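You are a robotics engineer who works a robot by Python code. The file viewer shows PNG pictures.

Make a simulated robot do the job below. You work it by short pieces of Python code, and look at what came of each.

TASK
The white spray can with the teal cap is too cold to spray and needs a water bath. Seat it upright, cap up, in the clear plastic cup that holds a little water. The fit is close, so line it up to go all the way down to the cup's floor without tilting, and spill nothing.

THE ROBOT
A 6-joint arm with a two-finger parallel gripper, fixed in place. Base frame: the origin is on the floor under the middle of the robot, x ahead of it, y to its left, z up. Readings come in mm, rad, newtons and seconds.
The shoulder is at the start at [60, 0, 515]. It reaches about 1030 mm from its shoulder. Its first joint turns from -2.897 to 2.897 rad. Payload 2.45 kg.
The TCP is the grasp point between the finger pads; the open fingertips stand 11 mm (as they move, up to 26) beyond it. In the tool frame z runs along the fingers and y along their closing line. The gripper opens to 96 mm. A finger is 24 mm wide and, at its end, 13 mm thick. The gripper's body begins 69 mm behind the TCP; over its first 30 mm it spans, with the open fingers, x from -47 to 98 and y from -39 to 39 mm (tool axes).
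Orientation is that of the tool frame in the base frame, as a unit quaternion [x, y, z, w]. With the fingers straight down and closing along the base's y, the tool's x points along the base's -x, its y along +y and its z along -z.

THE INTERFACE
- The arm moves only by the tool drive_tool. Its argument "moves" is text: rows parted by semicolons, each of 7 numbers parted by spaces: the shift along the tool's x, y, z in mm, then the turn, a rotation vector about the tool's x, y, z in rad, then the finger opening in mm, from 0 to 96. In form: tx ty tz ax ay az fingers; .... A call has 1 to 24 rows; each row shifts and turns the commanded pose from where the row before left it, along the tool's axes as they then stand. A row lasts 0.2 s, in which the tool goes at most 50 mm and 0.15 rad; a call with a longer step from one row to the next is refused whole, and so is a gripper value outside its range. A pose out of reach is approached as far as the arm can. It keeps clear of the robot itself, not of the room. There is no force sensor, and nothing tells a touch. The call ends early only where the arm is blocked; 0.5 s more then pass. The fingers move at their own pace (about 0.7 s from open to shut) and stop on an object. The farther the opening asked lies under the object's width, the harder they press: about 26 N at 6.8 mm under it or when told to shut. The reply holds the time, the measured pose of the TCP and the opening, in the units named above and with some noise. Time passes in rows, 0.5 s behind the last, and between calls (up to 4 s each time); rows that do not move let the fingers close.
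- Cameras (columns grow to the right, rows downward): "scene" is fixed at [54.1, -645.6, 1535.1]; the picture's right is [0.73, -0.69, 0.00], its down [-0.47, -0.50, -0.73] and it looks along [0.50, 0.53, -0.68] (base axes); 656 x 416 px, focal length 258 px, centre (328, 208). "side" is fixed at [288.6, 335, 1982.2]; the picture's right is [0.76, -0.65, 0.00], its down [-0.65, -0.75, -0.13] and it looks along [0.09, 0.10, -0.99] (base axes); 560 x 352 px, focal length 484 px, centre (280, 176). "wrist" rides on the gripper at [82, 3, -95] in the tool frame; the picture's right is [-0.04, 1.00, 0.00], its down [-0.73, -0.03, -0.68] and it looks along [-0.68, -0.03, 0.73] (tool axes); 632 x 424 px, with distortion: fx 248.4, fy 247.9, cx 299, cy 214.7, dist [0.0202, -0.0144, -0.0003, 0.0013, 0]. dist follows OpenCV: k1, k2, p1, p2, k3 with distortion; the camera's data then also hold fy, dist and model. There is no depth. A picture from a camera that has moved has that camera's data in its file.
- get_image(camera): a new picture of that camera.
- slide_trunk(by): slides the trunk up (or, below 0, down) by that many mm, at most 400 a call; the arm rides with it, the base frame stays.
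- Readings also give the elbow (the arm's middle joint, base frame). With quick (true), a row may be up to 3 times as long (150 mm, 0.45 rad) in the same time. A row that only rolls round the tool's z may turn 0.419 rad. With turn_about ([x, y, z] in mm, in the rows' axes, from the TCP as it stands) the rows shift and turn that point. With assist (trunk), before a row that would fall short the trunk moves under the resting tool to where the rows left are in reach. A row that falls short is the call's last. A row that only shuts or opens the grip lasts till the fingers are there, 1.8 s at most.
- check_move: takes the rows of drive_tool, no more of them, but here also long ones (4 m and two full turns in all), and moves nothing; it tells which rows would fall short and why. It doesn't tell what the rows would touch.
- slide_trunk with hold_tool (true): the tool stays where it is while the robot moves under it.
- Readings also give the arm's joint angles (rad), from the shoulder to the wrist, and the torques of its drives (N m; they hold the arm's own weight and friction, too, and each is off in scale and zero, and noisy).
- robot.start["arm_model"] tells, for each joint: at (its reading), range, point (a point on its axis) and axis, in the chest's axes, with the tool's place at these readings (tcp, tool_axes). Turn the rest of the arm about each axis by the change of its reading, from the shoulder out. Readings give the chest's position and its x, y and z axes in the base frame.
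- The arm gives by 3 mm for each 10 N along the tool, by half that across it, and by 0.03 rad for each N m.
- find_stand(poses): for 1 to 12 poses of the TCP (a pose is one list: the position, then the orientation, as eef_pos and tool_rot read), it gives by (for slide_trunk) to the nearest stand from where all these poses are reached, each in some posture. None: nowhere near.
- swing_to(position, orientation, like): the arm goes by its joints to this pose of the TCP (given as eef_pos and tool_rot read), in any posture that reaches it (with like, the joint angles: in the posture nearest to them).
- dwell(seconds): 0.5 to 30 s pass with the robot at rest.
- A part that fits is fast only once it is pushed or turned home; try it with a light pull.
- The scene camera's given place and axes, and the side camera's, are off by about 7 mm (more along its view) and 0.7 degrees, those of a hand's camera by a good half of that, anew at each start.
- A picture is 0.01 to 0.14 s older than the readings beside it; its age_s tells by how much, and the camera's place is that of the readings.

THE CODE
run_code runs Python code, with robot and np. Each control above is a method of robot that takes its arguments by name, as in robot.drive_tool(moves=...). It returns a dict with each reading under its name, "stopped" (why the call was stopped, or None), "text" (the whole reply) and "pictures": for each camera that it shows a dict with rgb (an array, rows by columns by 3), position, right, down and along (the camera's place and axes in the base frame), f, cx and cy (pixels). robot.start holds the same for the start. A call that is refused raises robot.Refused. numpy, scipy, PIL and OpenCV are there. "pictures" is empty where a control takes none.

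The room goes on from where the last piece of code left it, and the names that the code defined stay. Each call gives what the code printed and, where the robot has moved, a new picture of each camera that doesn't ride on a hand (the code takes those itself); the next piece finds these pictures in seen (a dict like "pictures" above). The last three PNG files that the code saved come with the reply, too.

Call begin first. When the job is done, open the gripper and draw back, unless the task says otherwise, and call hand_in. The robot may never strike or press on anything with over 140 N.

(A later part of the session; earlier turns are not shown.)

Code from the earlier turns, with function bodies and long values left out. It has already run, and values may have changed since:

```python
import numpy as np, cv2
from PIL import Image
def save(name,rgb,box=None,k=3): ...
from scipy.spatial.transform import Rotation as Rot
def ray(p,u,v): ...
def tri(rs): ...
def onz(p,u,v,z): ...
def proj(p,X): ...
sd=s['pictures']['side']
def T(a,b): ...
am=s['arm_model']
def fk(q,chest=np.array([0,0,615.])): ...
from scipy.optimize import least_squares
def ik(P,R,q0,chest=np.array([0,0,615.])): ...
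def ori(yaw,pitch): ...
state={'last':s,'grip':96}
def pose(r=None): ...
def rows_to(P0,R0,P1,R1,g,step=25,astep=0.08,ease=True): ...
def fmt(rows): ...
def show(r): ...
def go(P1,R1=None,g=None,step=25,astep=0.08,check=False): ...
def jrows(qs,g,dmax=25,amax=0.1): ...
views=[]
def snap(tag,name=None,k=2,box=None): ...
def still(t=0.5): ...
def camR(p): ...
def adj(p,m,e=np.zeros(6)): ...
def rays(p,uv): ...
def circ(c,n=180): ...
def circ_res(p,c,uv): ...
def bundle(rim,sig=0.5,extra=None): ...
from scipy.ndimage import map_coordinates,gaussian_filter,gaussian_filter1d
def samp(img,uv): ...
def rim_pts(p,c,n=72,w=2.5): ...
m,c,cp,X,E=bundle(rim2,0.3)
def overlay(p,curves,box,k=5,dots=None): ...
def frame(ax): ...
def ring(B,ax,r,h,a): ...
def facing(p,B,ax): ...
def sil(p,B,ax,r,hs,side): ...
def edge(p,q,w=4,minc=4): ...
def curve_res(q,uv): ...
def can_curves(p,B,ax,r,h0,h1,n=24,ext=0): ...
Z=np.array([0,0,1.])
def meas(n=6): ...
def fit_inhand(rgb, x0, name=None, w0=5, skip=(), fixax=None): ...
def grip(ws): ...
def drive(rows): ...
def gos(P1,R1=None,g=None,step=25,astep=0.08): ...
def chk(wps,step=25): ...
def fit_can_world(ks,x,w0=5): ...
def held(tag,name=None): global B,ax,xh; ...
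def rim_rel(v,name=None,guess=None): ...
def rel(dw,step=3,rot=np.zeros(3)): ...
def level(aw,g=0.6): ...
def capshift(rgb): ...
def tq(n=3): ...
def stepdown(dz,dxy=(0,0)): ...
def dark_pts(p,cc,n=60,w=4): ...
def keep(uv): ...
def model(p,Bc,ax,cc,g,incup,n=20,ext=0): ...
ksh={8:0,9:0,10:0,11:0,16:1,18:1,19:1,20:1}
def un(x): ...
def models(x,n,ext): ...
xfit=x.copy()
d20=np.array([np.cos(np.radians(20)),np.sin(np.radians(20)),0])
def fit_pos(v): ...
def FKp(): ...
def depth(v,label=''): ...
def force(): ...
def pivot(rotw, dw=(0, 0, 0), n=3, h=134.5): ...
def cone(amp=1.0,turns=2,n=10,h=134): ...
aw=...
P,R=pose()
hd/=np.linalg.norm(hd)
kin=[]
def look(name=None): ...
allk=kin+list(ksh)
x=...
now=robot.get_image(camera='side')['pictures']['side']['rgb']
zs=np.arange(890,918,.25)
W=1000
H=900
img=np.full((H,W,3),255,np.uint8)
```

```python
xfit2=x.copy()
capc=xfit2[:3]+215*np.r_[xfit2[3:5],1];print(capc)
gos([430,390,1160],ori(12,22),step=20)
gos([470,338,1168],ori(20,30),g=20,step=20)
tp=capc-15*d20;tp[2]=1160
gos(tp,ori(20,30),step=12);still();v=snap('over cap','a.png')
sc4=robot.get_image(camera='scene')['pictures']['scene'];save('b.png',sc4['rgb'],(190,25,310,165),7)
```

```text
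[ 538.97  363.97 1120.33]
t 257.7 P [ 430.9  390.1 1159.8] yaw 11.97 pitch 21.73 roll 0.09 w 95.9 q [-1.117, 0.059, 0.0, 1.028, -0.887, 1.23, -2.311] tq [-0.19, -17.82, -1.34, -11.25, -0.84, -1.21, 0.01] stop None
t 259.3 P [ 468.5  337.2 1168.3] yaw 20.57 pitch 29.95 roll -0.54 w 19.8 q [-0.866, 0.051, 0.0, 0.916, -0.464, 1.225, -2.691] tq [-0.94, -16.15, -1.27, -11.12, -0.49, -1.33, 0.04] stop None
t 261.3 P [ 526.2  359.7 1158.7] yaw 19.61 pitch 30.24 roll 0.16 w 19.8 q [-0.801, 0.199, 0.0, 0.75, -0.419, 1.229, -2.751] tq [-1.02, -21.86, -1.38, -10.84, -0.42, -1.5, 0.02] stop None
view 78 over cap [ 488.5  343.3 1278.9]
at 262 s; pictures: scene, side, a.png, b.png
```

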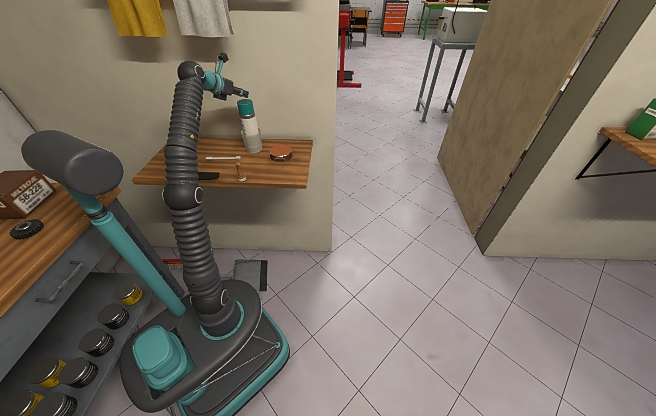

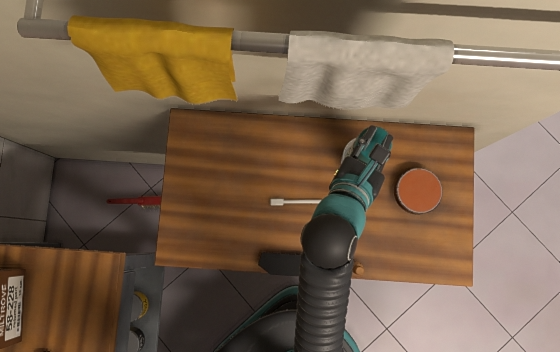

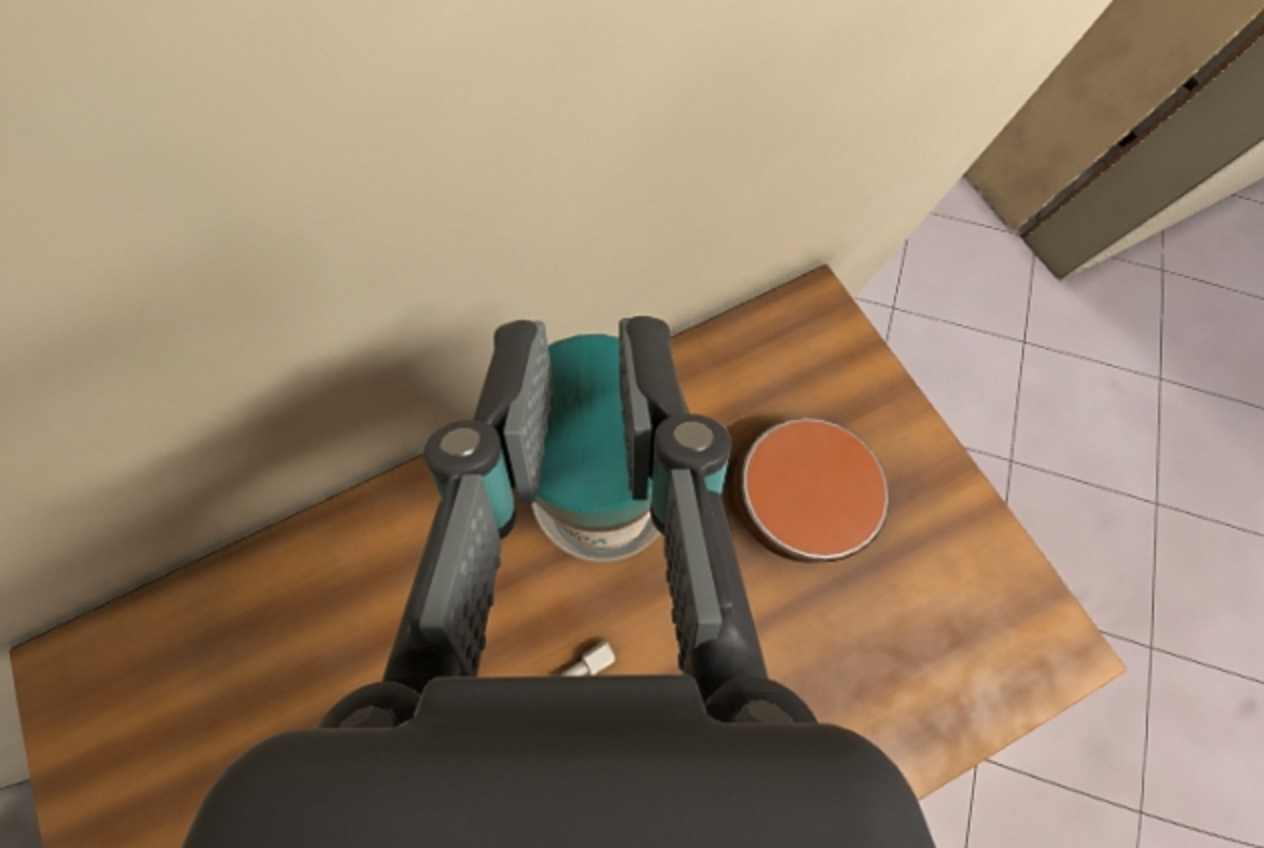

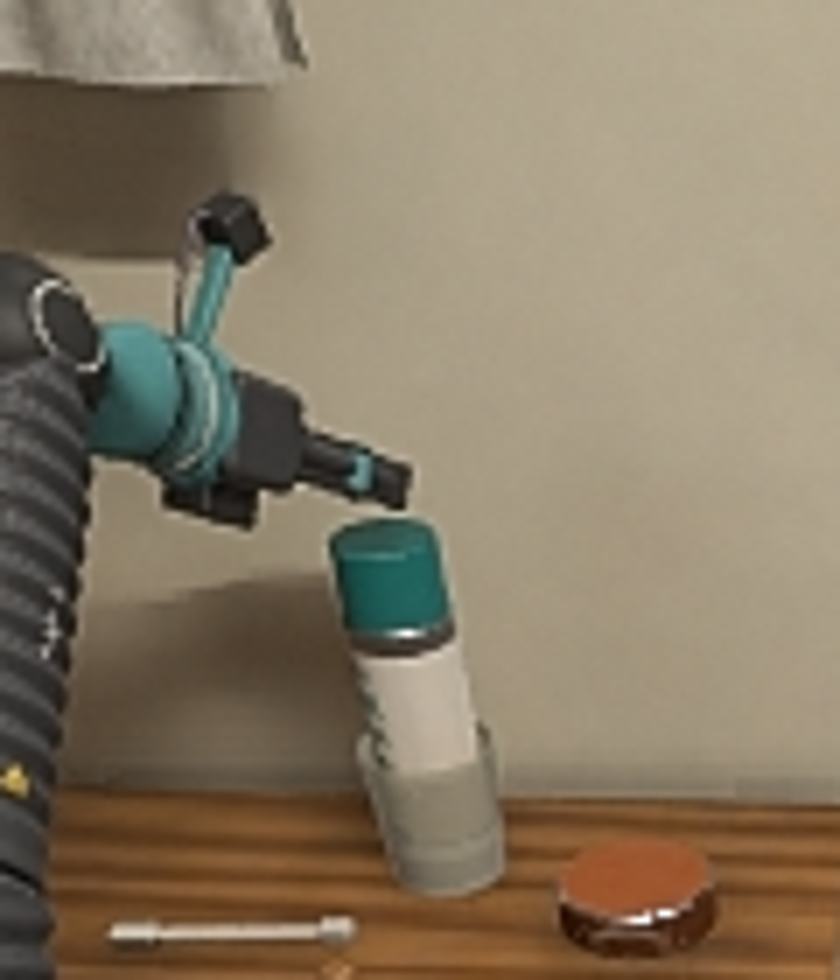

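```python
def jac(q,off):
    R=np.eye(3);t=np.zeros(3);A=[];Pp=[]
    for i in range(7):
        a=np.array(am['axis'][i]);p=np.array(am['point'][i])
        A.append(R@a);Pp.append(R@p+t)
        if np.linalg.norm(a)<.5: continue
        Ri=Rot.from_rotvec(a/np.linalg.norm(a)*(q[i]-am['at'][i])).as_matrix();t=t+R@(p-Ri@p);R=R@Ri
    tip=R@np.array(am['tcp'])+t+R@np.array(am['tool_axes']).T@off
    return np.array([np.cross(a,(tip-p)/1000) for a,p in zip(A,Pp)]),tip+[0.7,-0.4,616.4]
tipo=np.array([-11,0,24.])
rel([0,0,-9],step=2);t1=tq(3)
def probe():
    dt=tq(2)-t1;J,tip=jac(np.array(state['last']['joint angles']),tipo)
    F=np.linalg.lstsq(J,-dt,rcond=None)[0];Fz=np.linalg.lstsq(J[:,2:],-dt,rcond=None)[0][0]
    print('   tip',tip,'F',F,'Fz %.1f'%Fz);return Fz,F,tip
log=[probe()]
for i in range(12):
    rel([0,0,-3],step=1);log.append(probe())
    if abs(log[-1][0])>30 or np.linalg.norm(log[-1][2][:2]-log[0][2][:2])>4: break
v=snap('pushing','a.png')
sc4=robot.get_image(camera='scene')['pictures']['scene'];save('b.png',sc4['rgb'],(210,75,290,165),10)
```

```text
t 263.1 P [ 526.   360.1 1150.2] yaw 19.59 pitch 30.14 roll 0.18 w 19.8 q [-0.803, 0.173, 0.0, 0.817, -0.428, 1.19, -2.731] tq [-0.33, -21.38, -1.19, -11.21, -0.37, -1.5, 0.01] stop None
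   tip [ 540.09  363.81 1130.23] F [-0.04 -0.08 -0.1 ] Fz -0.1
t 267.2 P [ 526.6  359.3 1146. ] yaw 19.61 pitch 30.24 roll 0.16 w 19.8 q [-0.801, 0.166, 0.0, 0.838, -0.428, 1.178, -2.728] tq [-0.77, -21.14, -1.29, -11.19, -0.44, -1.48, 0.02] stop None
   tip [ 541.42  363.63 1126.02] F [-0.33 -0.16 -0.23] Fz -0.1
t 269.7 P [ 525.3  358.4 1143.5] yaw 19.61 pitch 30.24 roll 0.16 w 19.8 q [-0.801, 0.155, 0.0, 0.862, -0.431, 1.166, -2.721] tq [-0.42, -21.08, -1.39, -11.47, -0.43, -1.53, 0.0] stop None
   tip [ 540.43  362.42 1124.3 ] F [-0.71 -0.51 -0.4 ] Fz 0.0
t 272.0 P [ 524.9  358.1 1143.1] yaw 19.58 pitch 29.98 roll 0.21 w 19.8 q [-0.803, 0.15, 0.0, 0.876, -0.435, 1.154, -2.716] tq [-0.65, -17.91, -1.42, -8.99, 0.0, -0.36, 0.04] stop None
   tip [ 539.75  362.63 1124.23] F [-1.4  -1.1   4.19] Fz 5.1
t 274.4 P [ 525.2  357.8 1143.4] yaw 19.40 pitch 29.61 roll 0.15 w 19.8 q [-0.803, 0.141, 0.0, 0.894, -0.442, 1.141, -2.709] tq [-0.74, -13.3, -1.47, -5.91, 0.44, 0.87, 0.03] stop None
   tip [ 539.51  363.12 1122.42] F [-2.64 -2.   10.21] Fz 11.9
t 276.8 P [ 521.9  357.1 1142.2] yaw 19.60 pitch 29.12 roll 0.04 w 19.8 q [-0.805, 0.131, 0.0, 0.913, -0.447, 1.126, -2.702] tq [-0.29, -8.57, -1.23, -2.59, 1.06, 2.25, 0.03] stop None
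   tip [ 538.77  362.44 1121.97] F [-3.69 -2.87 16.8 ] Fz 19.1
t 279.1 P [ 521.5  356.7 1141.9] yaw 19.50 pitch 28.91 roll 0.02 w 19.8 q [-0.805, 0.126, 0.0, 0.923, -0.449, 1.117, -2.697] tq [-1.48, -4.88, -1.36, -0.05, 1.58, 3.36, 0.04] stop None
   tip [ 539.21  362.16 1121.42] F [-2.92 -3.74 22.81] Fz 25.2
t 281.4 P [ 521.9  356.4 1142.5] yaw 19.72 pitch 28.23 roll -0.01 w 19.8 q [-0.806, 0.115, 0.0, 0.946, -0.457, 1.096, -2.688] tq [-1.74, -0.37, -1.43, 3.68, 2.3, 5.27, 0.05] stop None
   tip [ 538.12  361.3  1122.11] F [-2.83 -3.58 30.79] Fz 33.1
view 79 pushing [ 480.4  337.7 1260.3]
at 283 s; pictures: scene, side, a.png, b.png
```

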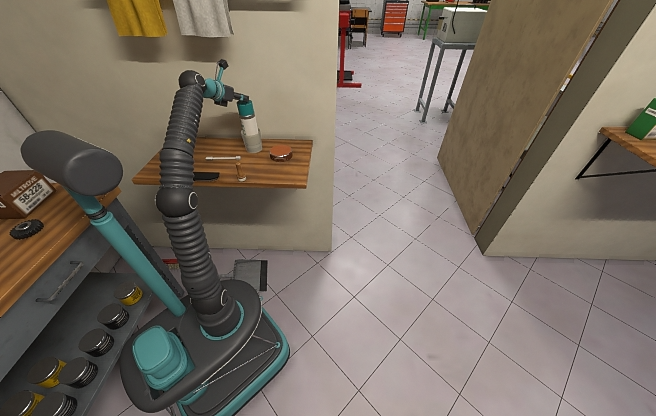

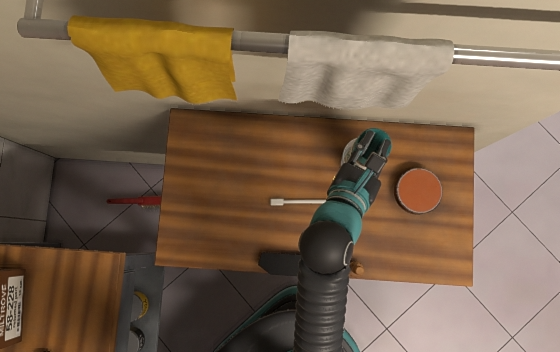

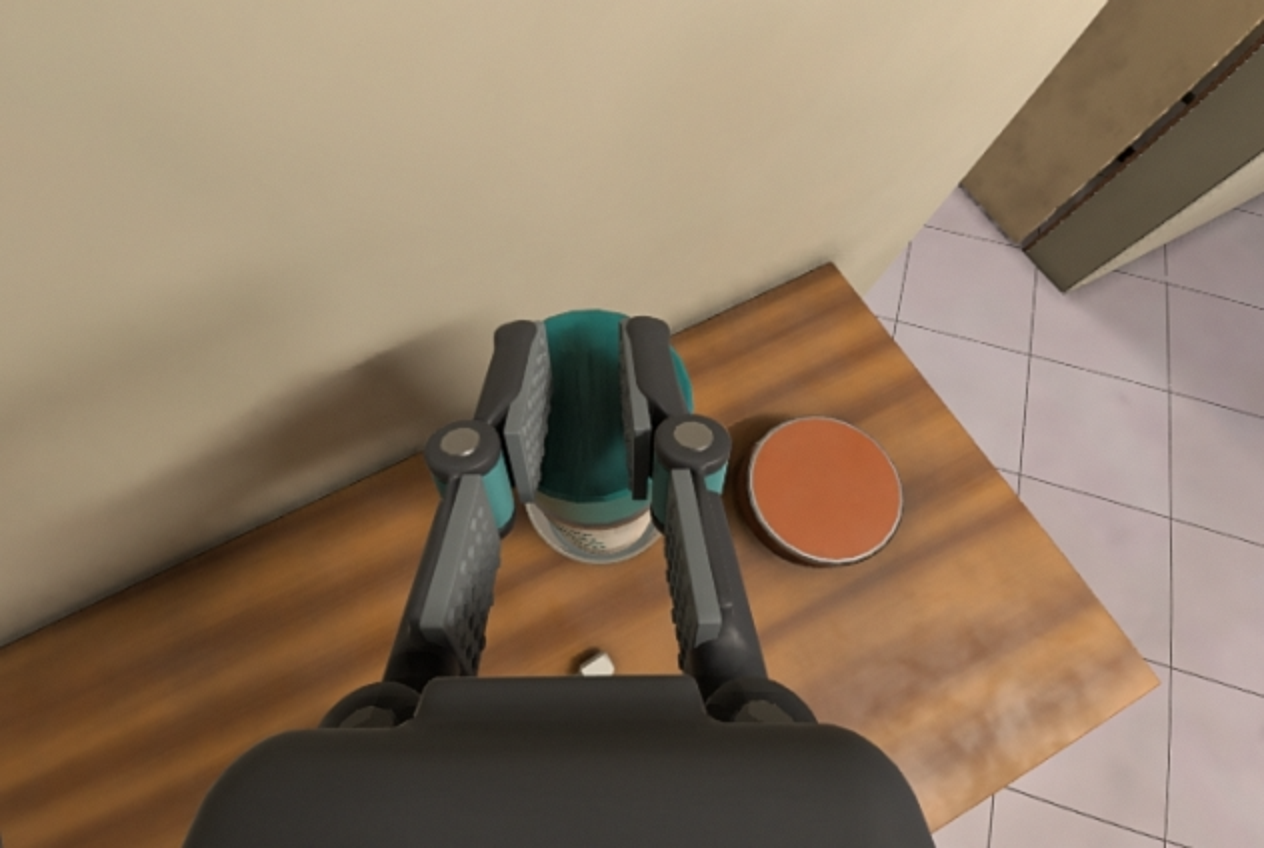

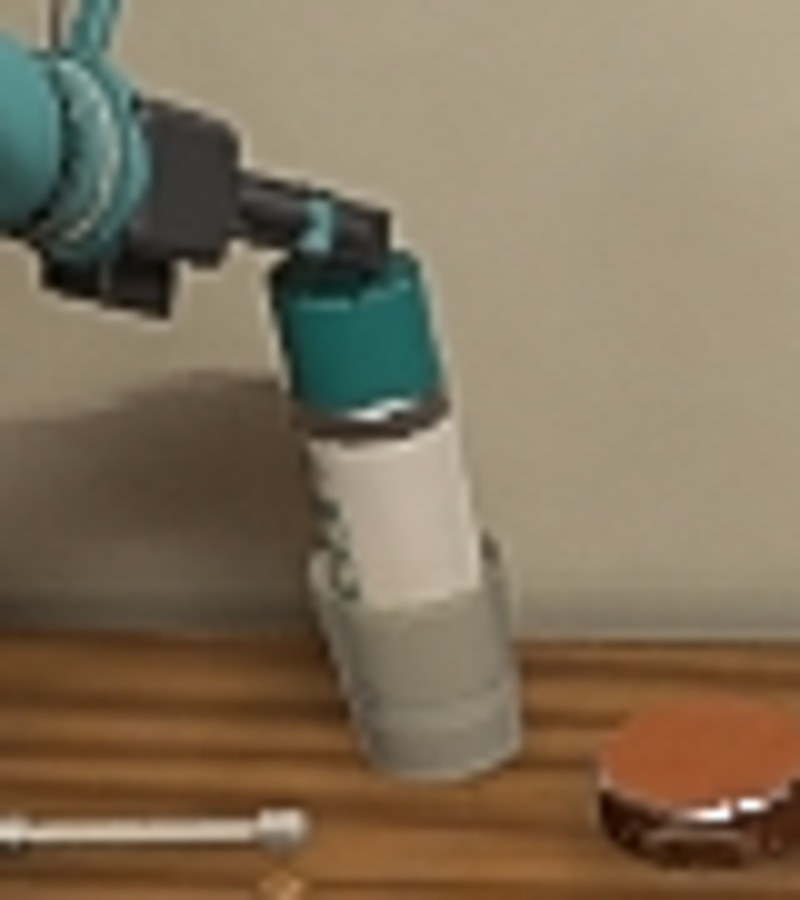

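```python
scs=[sc4['rgb']]
for i in range(3):
    rel([0.7,0.7,-2.4],step=1);log.append(probe());scs.append(robot.get_image(camera='scene')['pictures']['scene']['rgb'])
    if log[-1][0]>47 or np.linalg.norm(log[-1][2][:2]-log[3][2][:2])>4: break
still(2);log.append(probe())
v=snap('pushing max','a.png')
def reg(a,b,box=(238,112,260,128)):
    x0,y0,x1,y1=box;ga=gaussian_filter(a.astype(float).mean(2),.7);gb=gaussian_filter(b.astype(float).mean(2),.7)
    yy,xx=np.mgrid[y0:y1,x0:x1].astype(float);A=ga[y0:y1,x0:x1].ravel()
    o=least_squares(lambda y:y[2]*map_coordinates(gb,[yy+y[1],xx+y[0]],order=3).ravel()+y[3]-A,[0,0,1,0.],diff_step=None);return o.x[:2]
print([reg(scs[0],b) for b in scs[1:]])
for i in range(4):
    rel([-.4,-.4,6.5],step=1.5);log.append(probe());scs.append(robot.get_image(camera='scene')['pictures']['scene']['rgb'])
print([reg(scs[0],b) for b in scs[1:]])
```

```text
t 283.6 P [ 521.9  356.1 1142.4] yaw 19.75 pitch 27.89 roll -0.11 w 19.8 q [-0.805, 0.112, 0.0, 0.953, -0.459, 1.087, -2.686] tq [-0.2, 2.8, -1.35, 6.12, 2.45, 5.98, 0.07] stop None
   tip [ 538.53  361.09 1121.5 ] F [-3.81 -3.69 35.64] Fz 38.3
t 285.9 P [ 521.7  356.  1142.3] yaw 19.66 pitch 27.63 roll -0.12 w 19.8 q [-0.805, 0.106, 0.0, 0.965, -0.463, 1.077, -2.681] tq [-0.19, 8.05, -1.28, 9.42, 3.02, 7.54, 0.0] stop None
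   tip [ 539.17  361.35 1120.69] F [-4.92 -4.13 42.3 ] Fz 45.4
t 288.2 P [ 521.8  356.1 1142.1] yaw 19.80 pitch 27.22 roll -0.09 w 19.8 q [-0.806, 0.103, 0.0, 0.974, -0.468, 1.066, -2.676] tq [-0.25, 10.72, -1.3, 11.31, 3.43, 7.99, 0.04] stop None
   tip [ 539.6   361.16 1120.53] F [-4.14 -4.24 46.54] Fz 49.5
   tip [ 538.62  361.7  1121.17] F [-4.78 -4.79 46.08] Fz 49.4
view 80 pushing max [ 478.5  336.5 1257.4]
[array([0.04, 0.04]), array([0.15, 0.06]), array([0.07, 0.04])]
t 293.9 P [ 522.2  356.6 1142.8] yaw 19.65 pitch 28.07 roll -0.04 w 19.8 q [-0.805, 0.115, 0.0, 0.948, -0.457, 1.093, -2.688] tq [-0.29, 2.4, -1.28, 3.98, 2.38, 4.82, 0.0] stop None
   tip [ 539.64  362.29 1120.67] F [-5.14 -4.57 32.4 ] Fz 35.8
t 296.6 P [ 523.   356.9 1142.3] yaw 19.66 pitch 29.18 roll 0.09 w 19.8 q [-0.805, 0.133, 0.0, 0.909, -0.447, 1.127, -2.704] tq [-1.24, -7.38, -1.33, -3.64, 1.24, 1.34, -0.01] stop None
   tip [ 539.56  362.48 1121.78] F [-4.19 -4.45 16.74] Fz 19.8
t 299.3 P [ 524.7  358.6 1142.9] yaw 19.46 pitch 30.00 roll 0.30 w 19.8 q [-0.805, 0.152, 0.0, 0.874, -0.438, 1.157, -2.716] tq [-1.03, -16.55, -1.26, -10.07, 0.05, -0.77, -0.05] stop None
   tip [ 540.29  364.14 1122.43] F [-2.13 -2.14  4.24] Fz 5.8
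t 302.1 P [ 525.8  359.6 1147.2] yaw 19.61 pitch 30.39 roll 0.14 w 19.8 q [-0.801, 0.168, 0.0, 0.834, -0.428, 1.182, -2.728] tq [-0.02, -20.42, -1.44, -11.69, -0.25, -1.36, -0.1] stop None
   tip [ 541.36  363.37 1127.  ] F [-0.53 -0.36 -0.16] Fz 0.2
[array([0.04, 0.04]), array([0.15, 0.06]), array([0.07, 0.04]), array([ 0.04, -0.02]), array([-0.04, -0.15]), array([-0.05, -0.43]), array([-0.05, -0.39])]
at 304 s; pictures: scene, side, a.png
```

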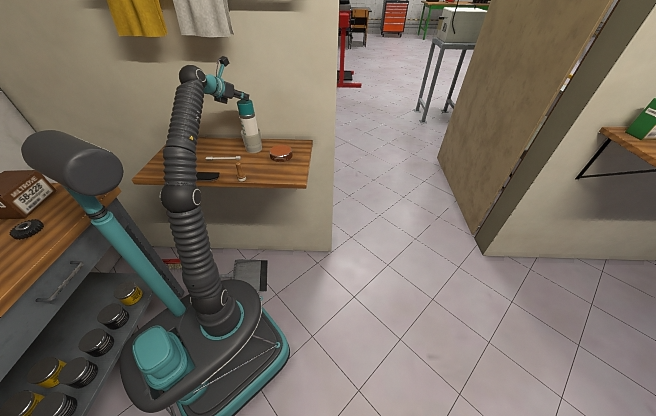

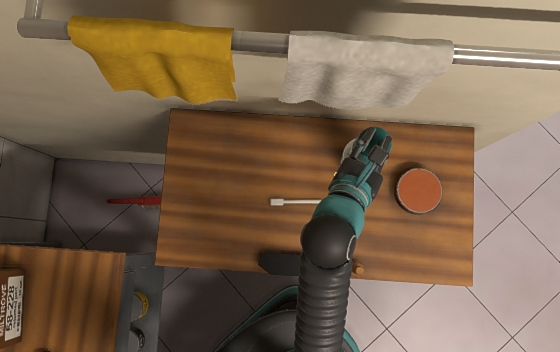

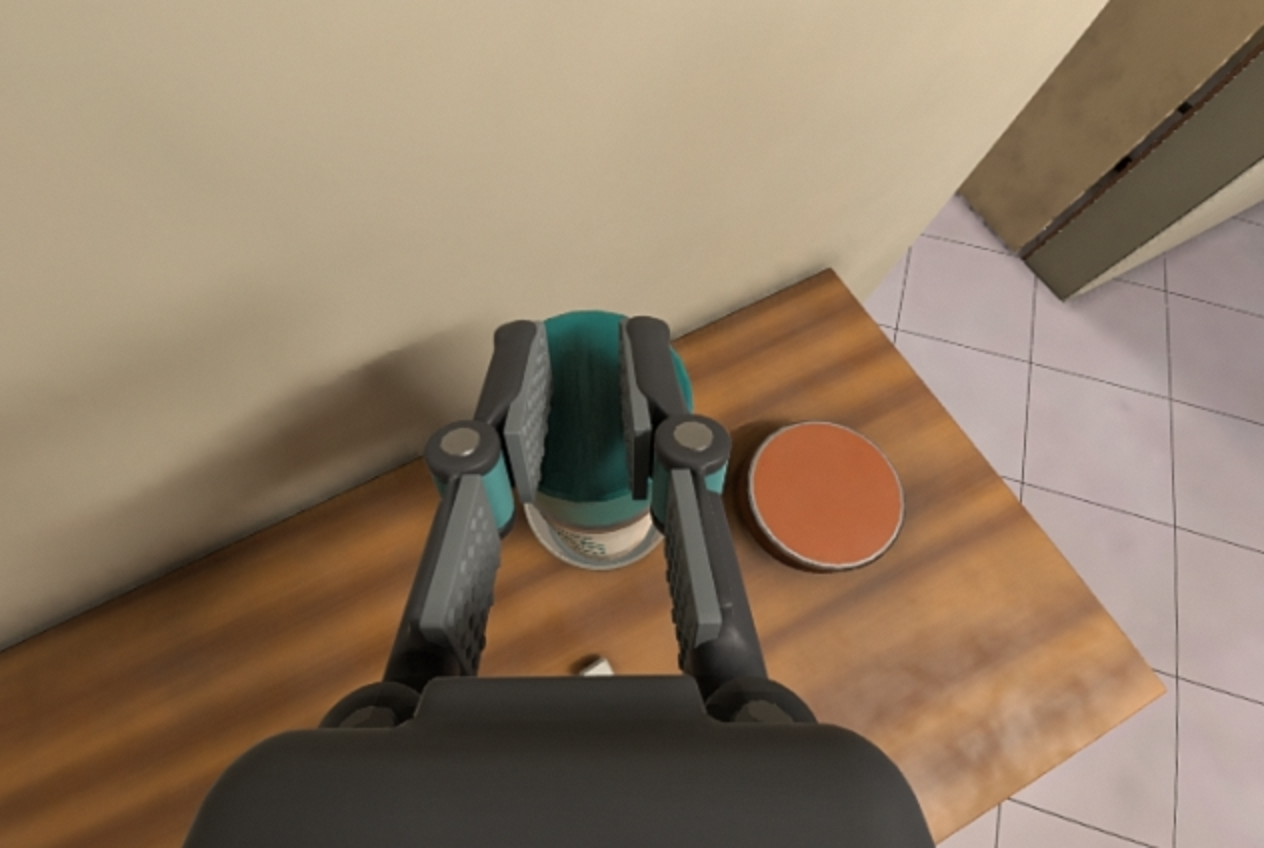

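```python
P,R=pose();gos(P+[0,0,14]-10*d20,R,step=6)
gos([455,325,1160],ori(19,22),step=18)
kin=[]
gos([440,310,1130],ori(18,12),g=96,step=18);look('a.png')
gos([490,235,1130],ori(20,12),step=18);look()
gos([425,320,1140],ori(15,12),step=20);look()
gos([405,420,1135],ori(5,12),step=20);look()
gos([420,445,1135],ori(-12,12),step=20);look()
allk=kin+list(ksh)
x=np.r_[c[0]+.5,c[1]+.5,904.5,0,0,c[0]+.5,c[1],xfit[7:15],np.zeros(6*len(allk))]
for it in range(3):
    ob={}
    for k,(p,M) in models(x,16,0).items():
        for n_,C in M.items():
            q=proj(p,C)
            if q[:,1].min()<6: continue
            if n_=='rim':
                uv=rim_pts(p,np.r_[x[5:7],c[2:]],n=72,w=2.5)
                uv=uv[np.linalg.norm(uv[:,None]-proj(p,models(x,60,0)[k][1]['rim'])[None],axis=2).min(1)<3]
            else: uv=edge(p,q,4 if it==0 else 2)
            ob[k,n_]=keep(uv)
    def f(x):
        Ee=un(x)[5];r=[(Ee[:,:3]/.8).ravel(),(Ee[:,3:]/.002).ravel()]
        for k,(p,M) in models(x,30,.2).items():
            r+=[curve_res(proj(p,C),ob[k,n_])/.6 for n_,C in M.items() if (k,n_) in ob]
        return np.concatenate(r)
    o=least_squares(f,x,loss='soft_l1',x_scale='jac',max_nfev=12);x=o.x
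    sg=np.sqrt(np.diag(np.linalg.inv(o.jac.T@o.jac)))
print('base',x[:3],sg[:3],'tilt',np.degrees(x[3:5]),np.degrees(sg[3:5]),'cup',x[5:7],'rms',np.std(o.fun))
s1=robot.get_image(camera='scene')['pictures']['scene']['rgb'];still(10);s2=robot.get_image(camera='scene')['pictures']['scene']['rgb']
print('drift px',reg(s1,s2),reg(scs[-1],s2))
save('b.png',s2,(170,85,320,195),7)
```

```text
t 305.0 P [ 517.1  355.5 1161.1] yaw 19.49 pitch 30.25 roll 0.26 w 19.8 q [-0.813, 0.176, 0.0, 0.775, -0.429, 1.23, -2.742] tq [-0.03, -20.02, -1.37, -11.28, -0.24, -1.35, -0.12] stop None
t 306.6 P [ 454.8  325.5 1161.1] yaw 19.26 pitch 22.06 roll -0.10 w 19.8 q [-0.909, -0.089, 0.0, 1.187, -0.634, 1.023, -2.536] tq [-0.83, -12.95, -1.42, -12.18, -0.6, -1.46, -0.07] stop None
t 308.0 P [ 439.8  309.9 1128.9] yaw 18.30 pitch 11.79 roll 0.23 w 95.5 q [-0.949, -0.239, 0.0, 1.527, -0.948, 0.794, -2.224] tq [-0.01, -8.47, -1.26, -13.38, -0.6, -0.99, -0.11] stop None
view 81 final [ 369.1  283.4 1230.1]
t 310.8 P [ 489.7  234.9 1129.1] yaw 19.84 pitch 12.09 roll -0.13 w 95.5 q [-0.618, -0.284, 0.0, 1.56, -0.501, 0.572, -2.649] tq [-0.07, -8.2, -1.31, -13.15, -0.17, -1.6, -0.04] stop None
view 82 final [ 418.5  207.3 1229.3]
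t 313.4 P [ 424.9  319.  1140.4] yaw 14.72 pitch 12.18 roll -0.10 w 95.5 q [-1.04, -0.208, 0.0, 1.464, -1.031, 0.934, -2.154] tq [-0.86, -9.23, -1.35, -13.02, -0.76, -0.88, -0.08] stop None
view 83 final [ 351.2  297.  1241. ]
t 316.0 P [ 403.8  420.9 1133.9] yaw 5.20 pitch 11.95 roll 0.10 w 95.5 q [-1.26, 0.065, 0.0, 1.201, -1.234, 1.264, -1.972] tq [-0.95, -18.81, -1.55, -12.0, -1.24, -0.8, -0.03] stop None
view 84 final [ 329.5  411.3 1234.2]
t 318.1 P [ 421.7  444.8 1134.6] yaw -11.91 pitch 12.16 roll -0.04 w 95.5 q [-1.276, 0.335, 0.0, 0.834, -1.342, 1.574, -1.981] tq [-0.31, -26.67, -1.36, -11.09, -1.31, -0.82, 0.03] stop None
view 85 final [ 346.7  456.7 1236.2]
base [537.19 360.83 905.4 ] [0.8  0.71 0.42] tilt [0.33 0.38] [0.2  0.12] cup [536.95 360.39] rms 0.5824097816015399
drift px [-0.  0.] [0.31 0.02]
at 329 s; pictures: scene, side, a.png, b.png
```

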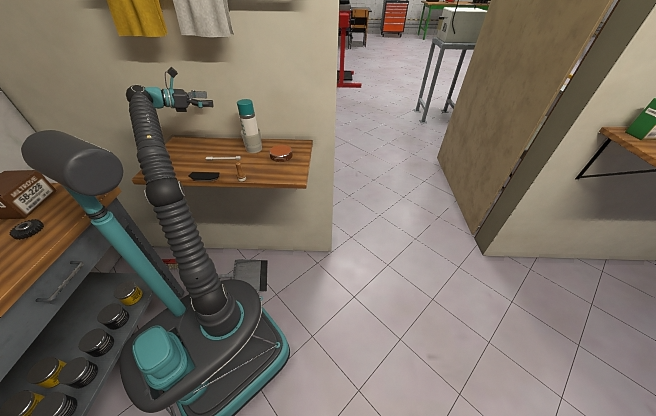

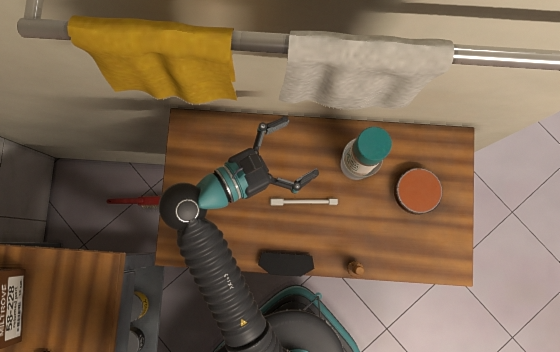

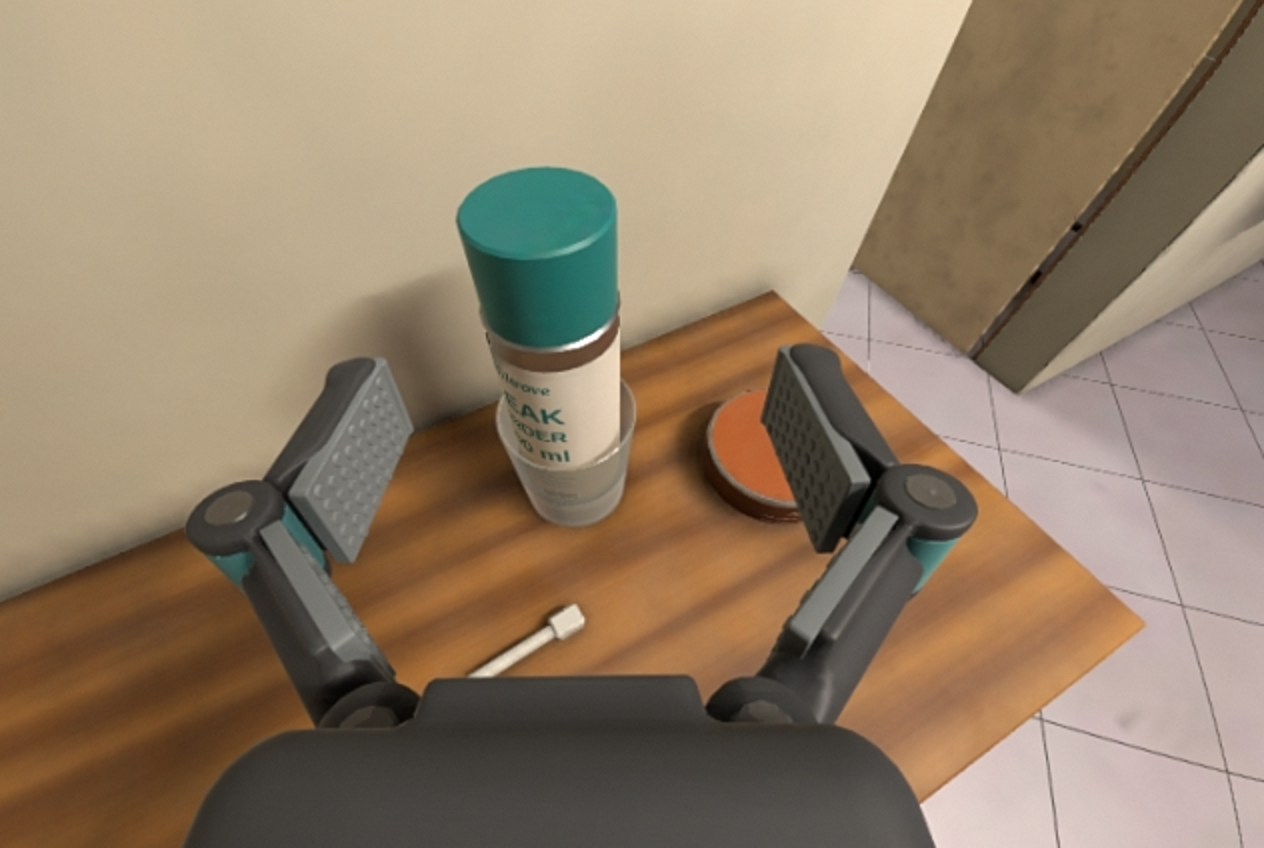

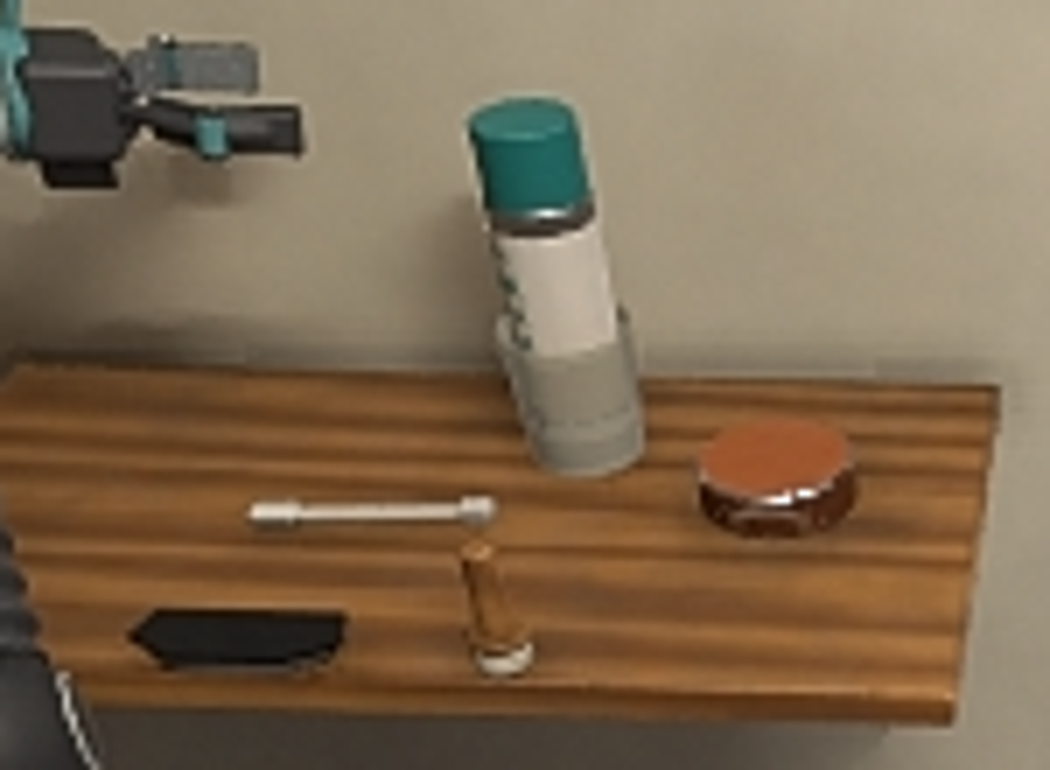

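```python
gos([330,500,1160],ori(25,15),g=96,step=20);still(1)
v=snap('parked','a.png')
```

```text
t 331.1 P [ 328.4  500.6 1161. ] yaw 24.64 pitch 14.45 roll 0.33 w 95.5 q [-1.393, 0.103, 0.0, 1.051, -1.054, 1.155, -2.182] tq [-0.33, -19.21, -1.37, -12.3, -0.9, -0.92, -0.08] stop None
view 86 parked [ 263.4  469.1 1265.4]
at 332 s; pictures: scene, side, a.png
```

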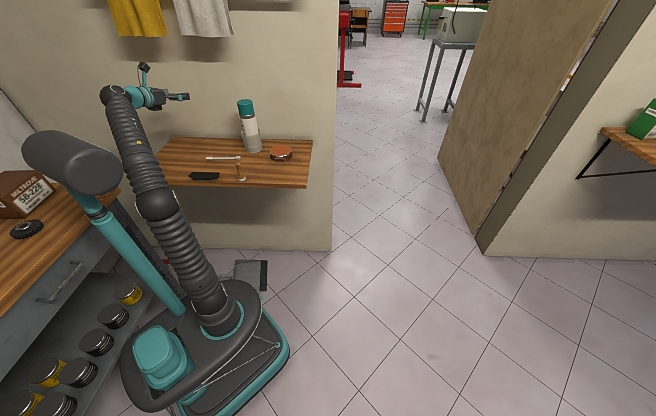

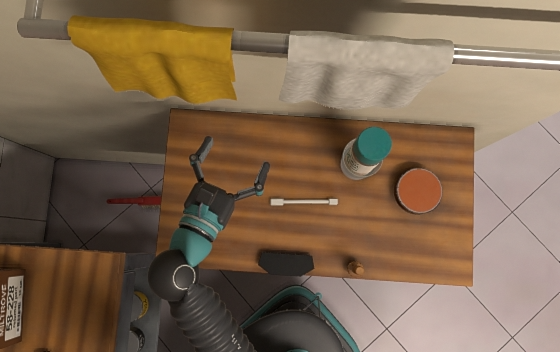

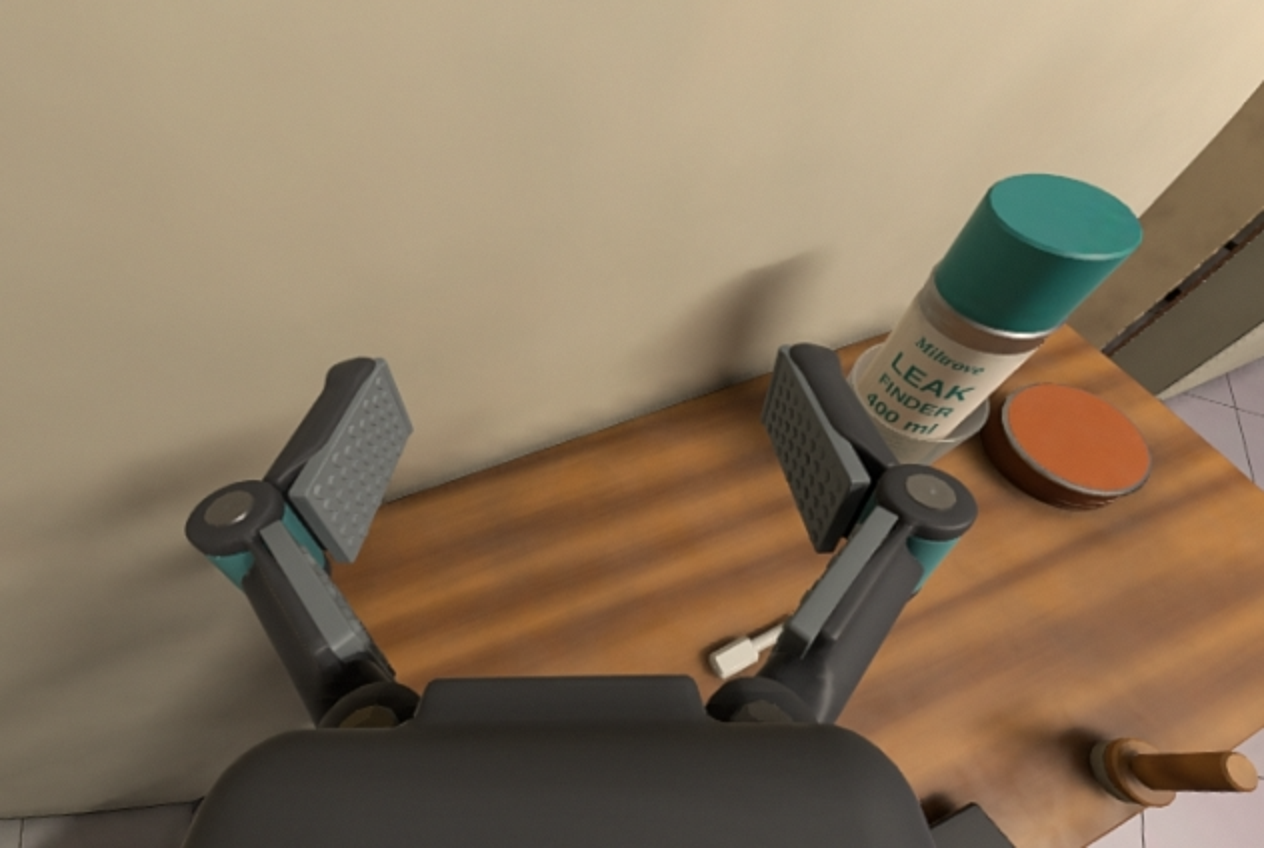

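Request:
hand_in()

```text
Handed in.
```

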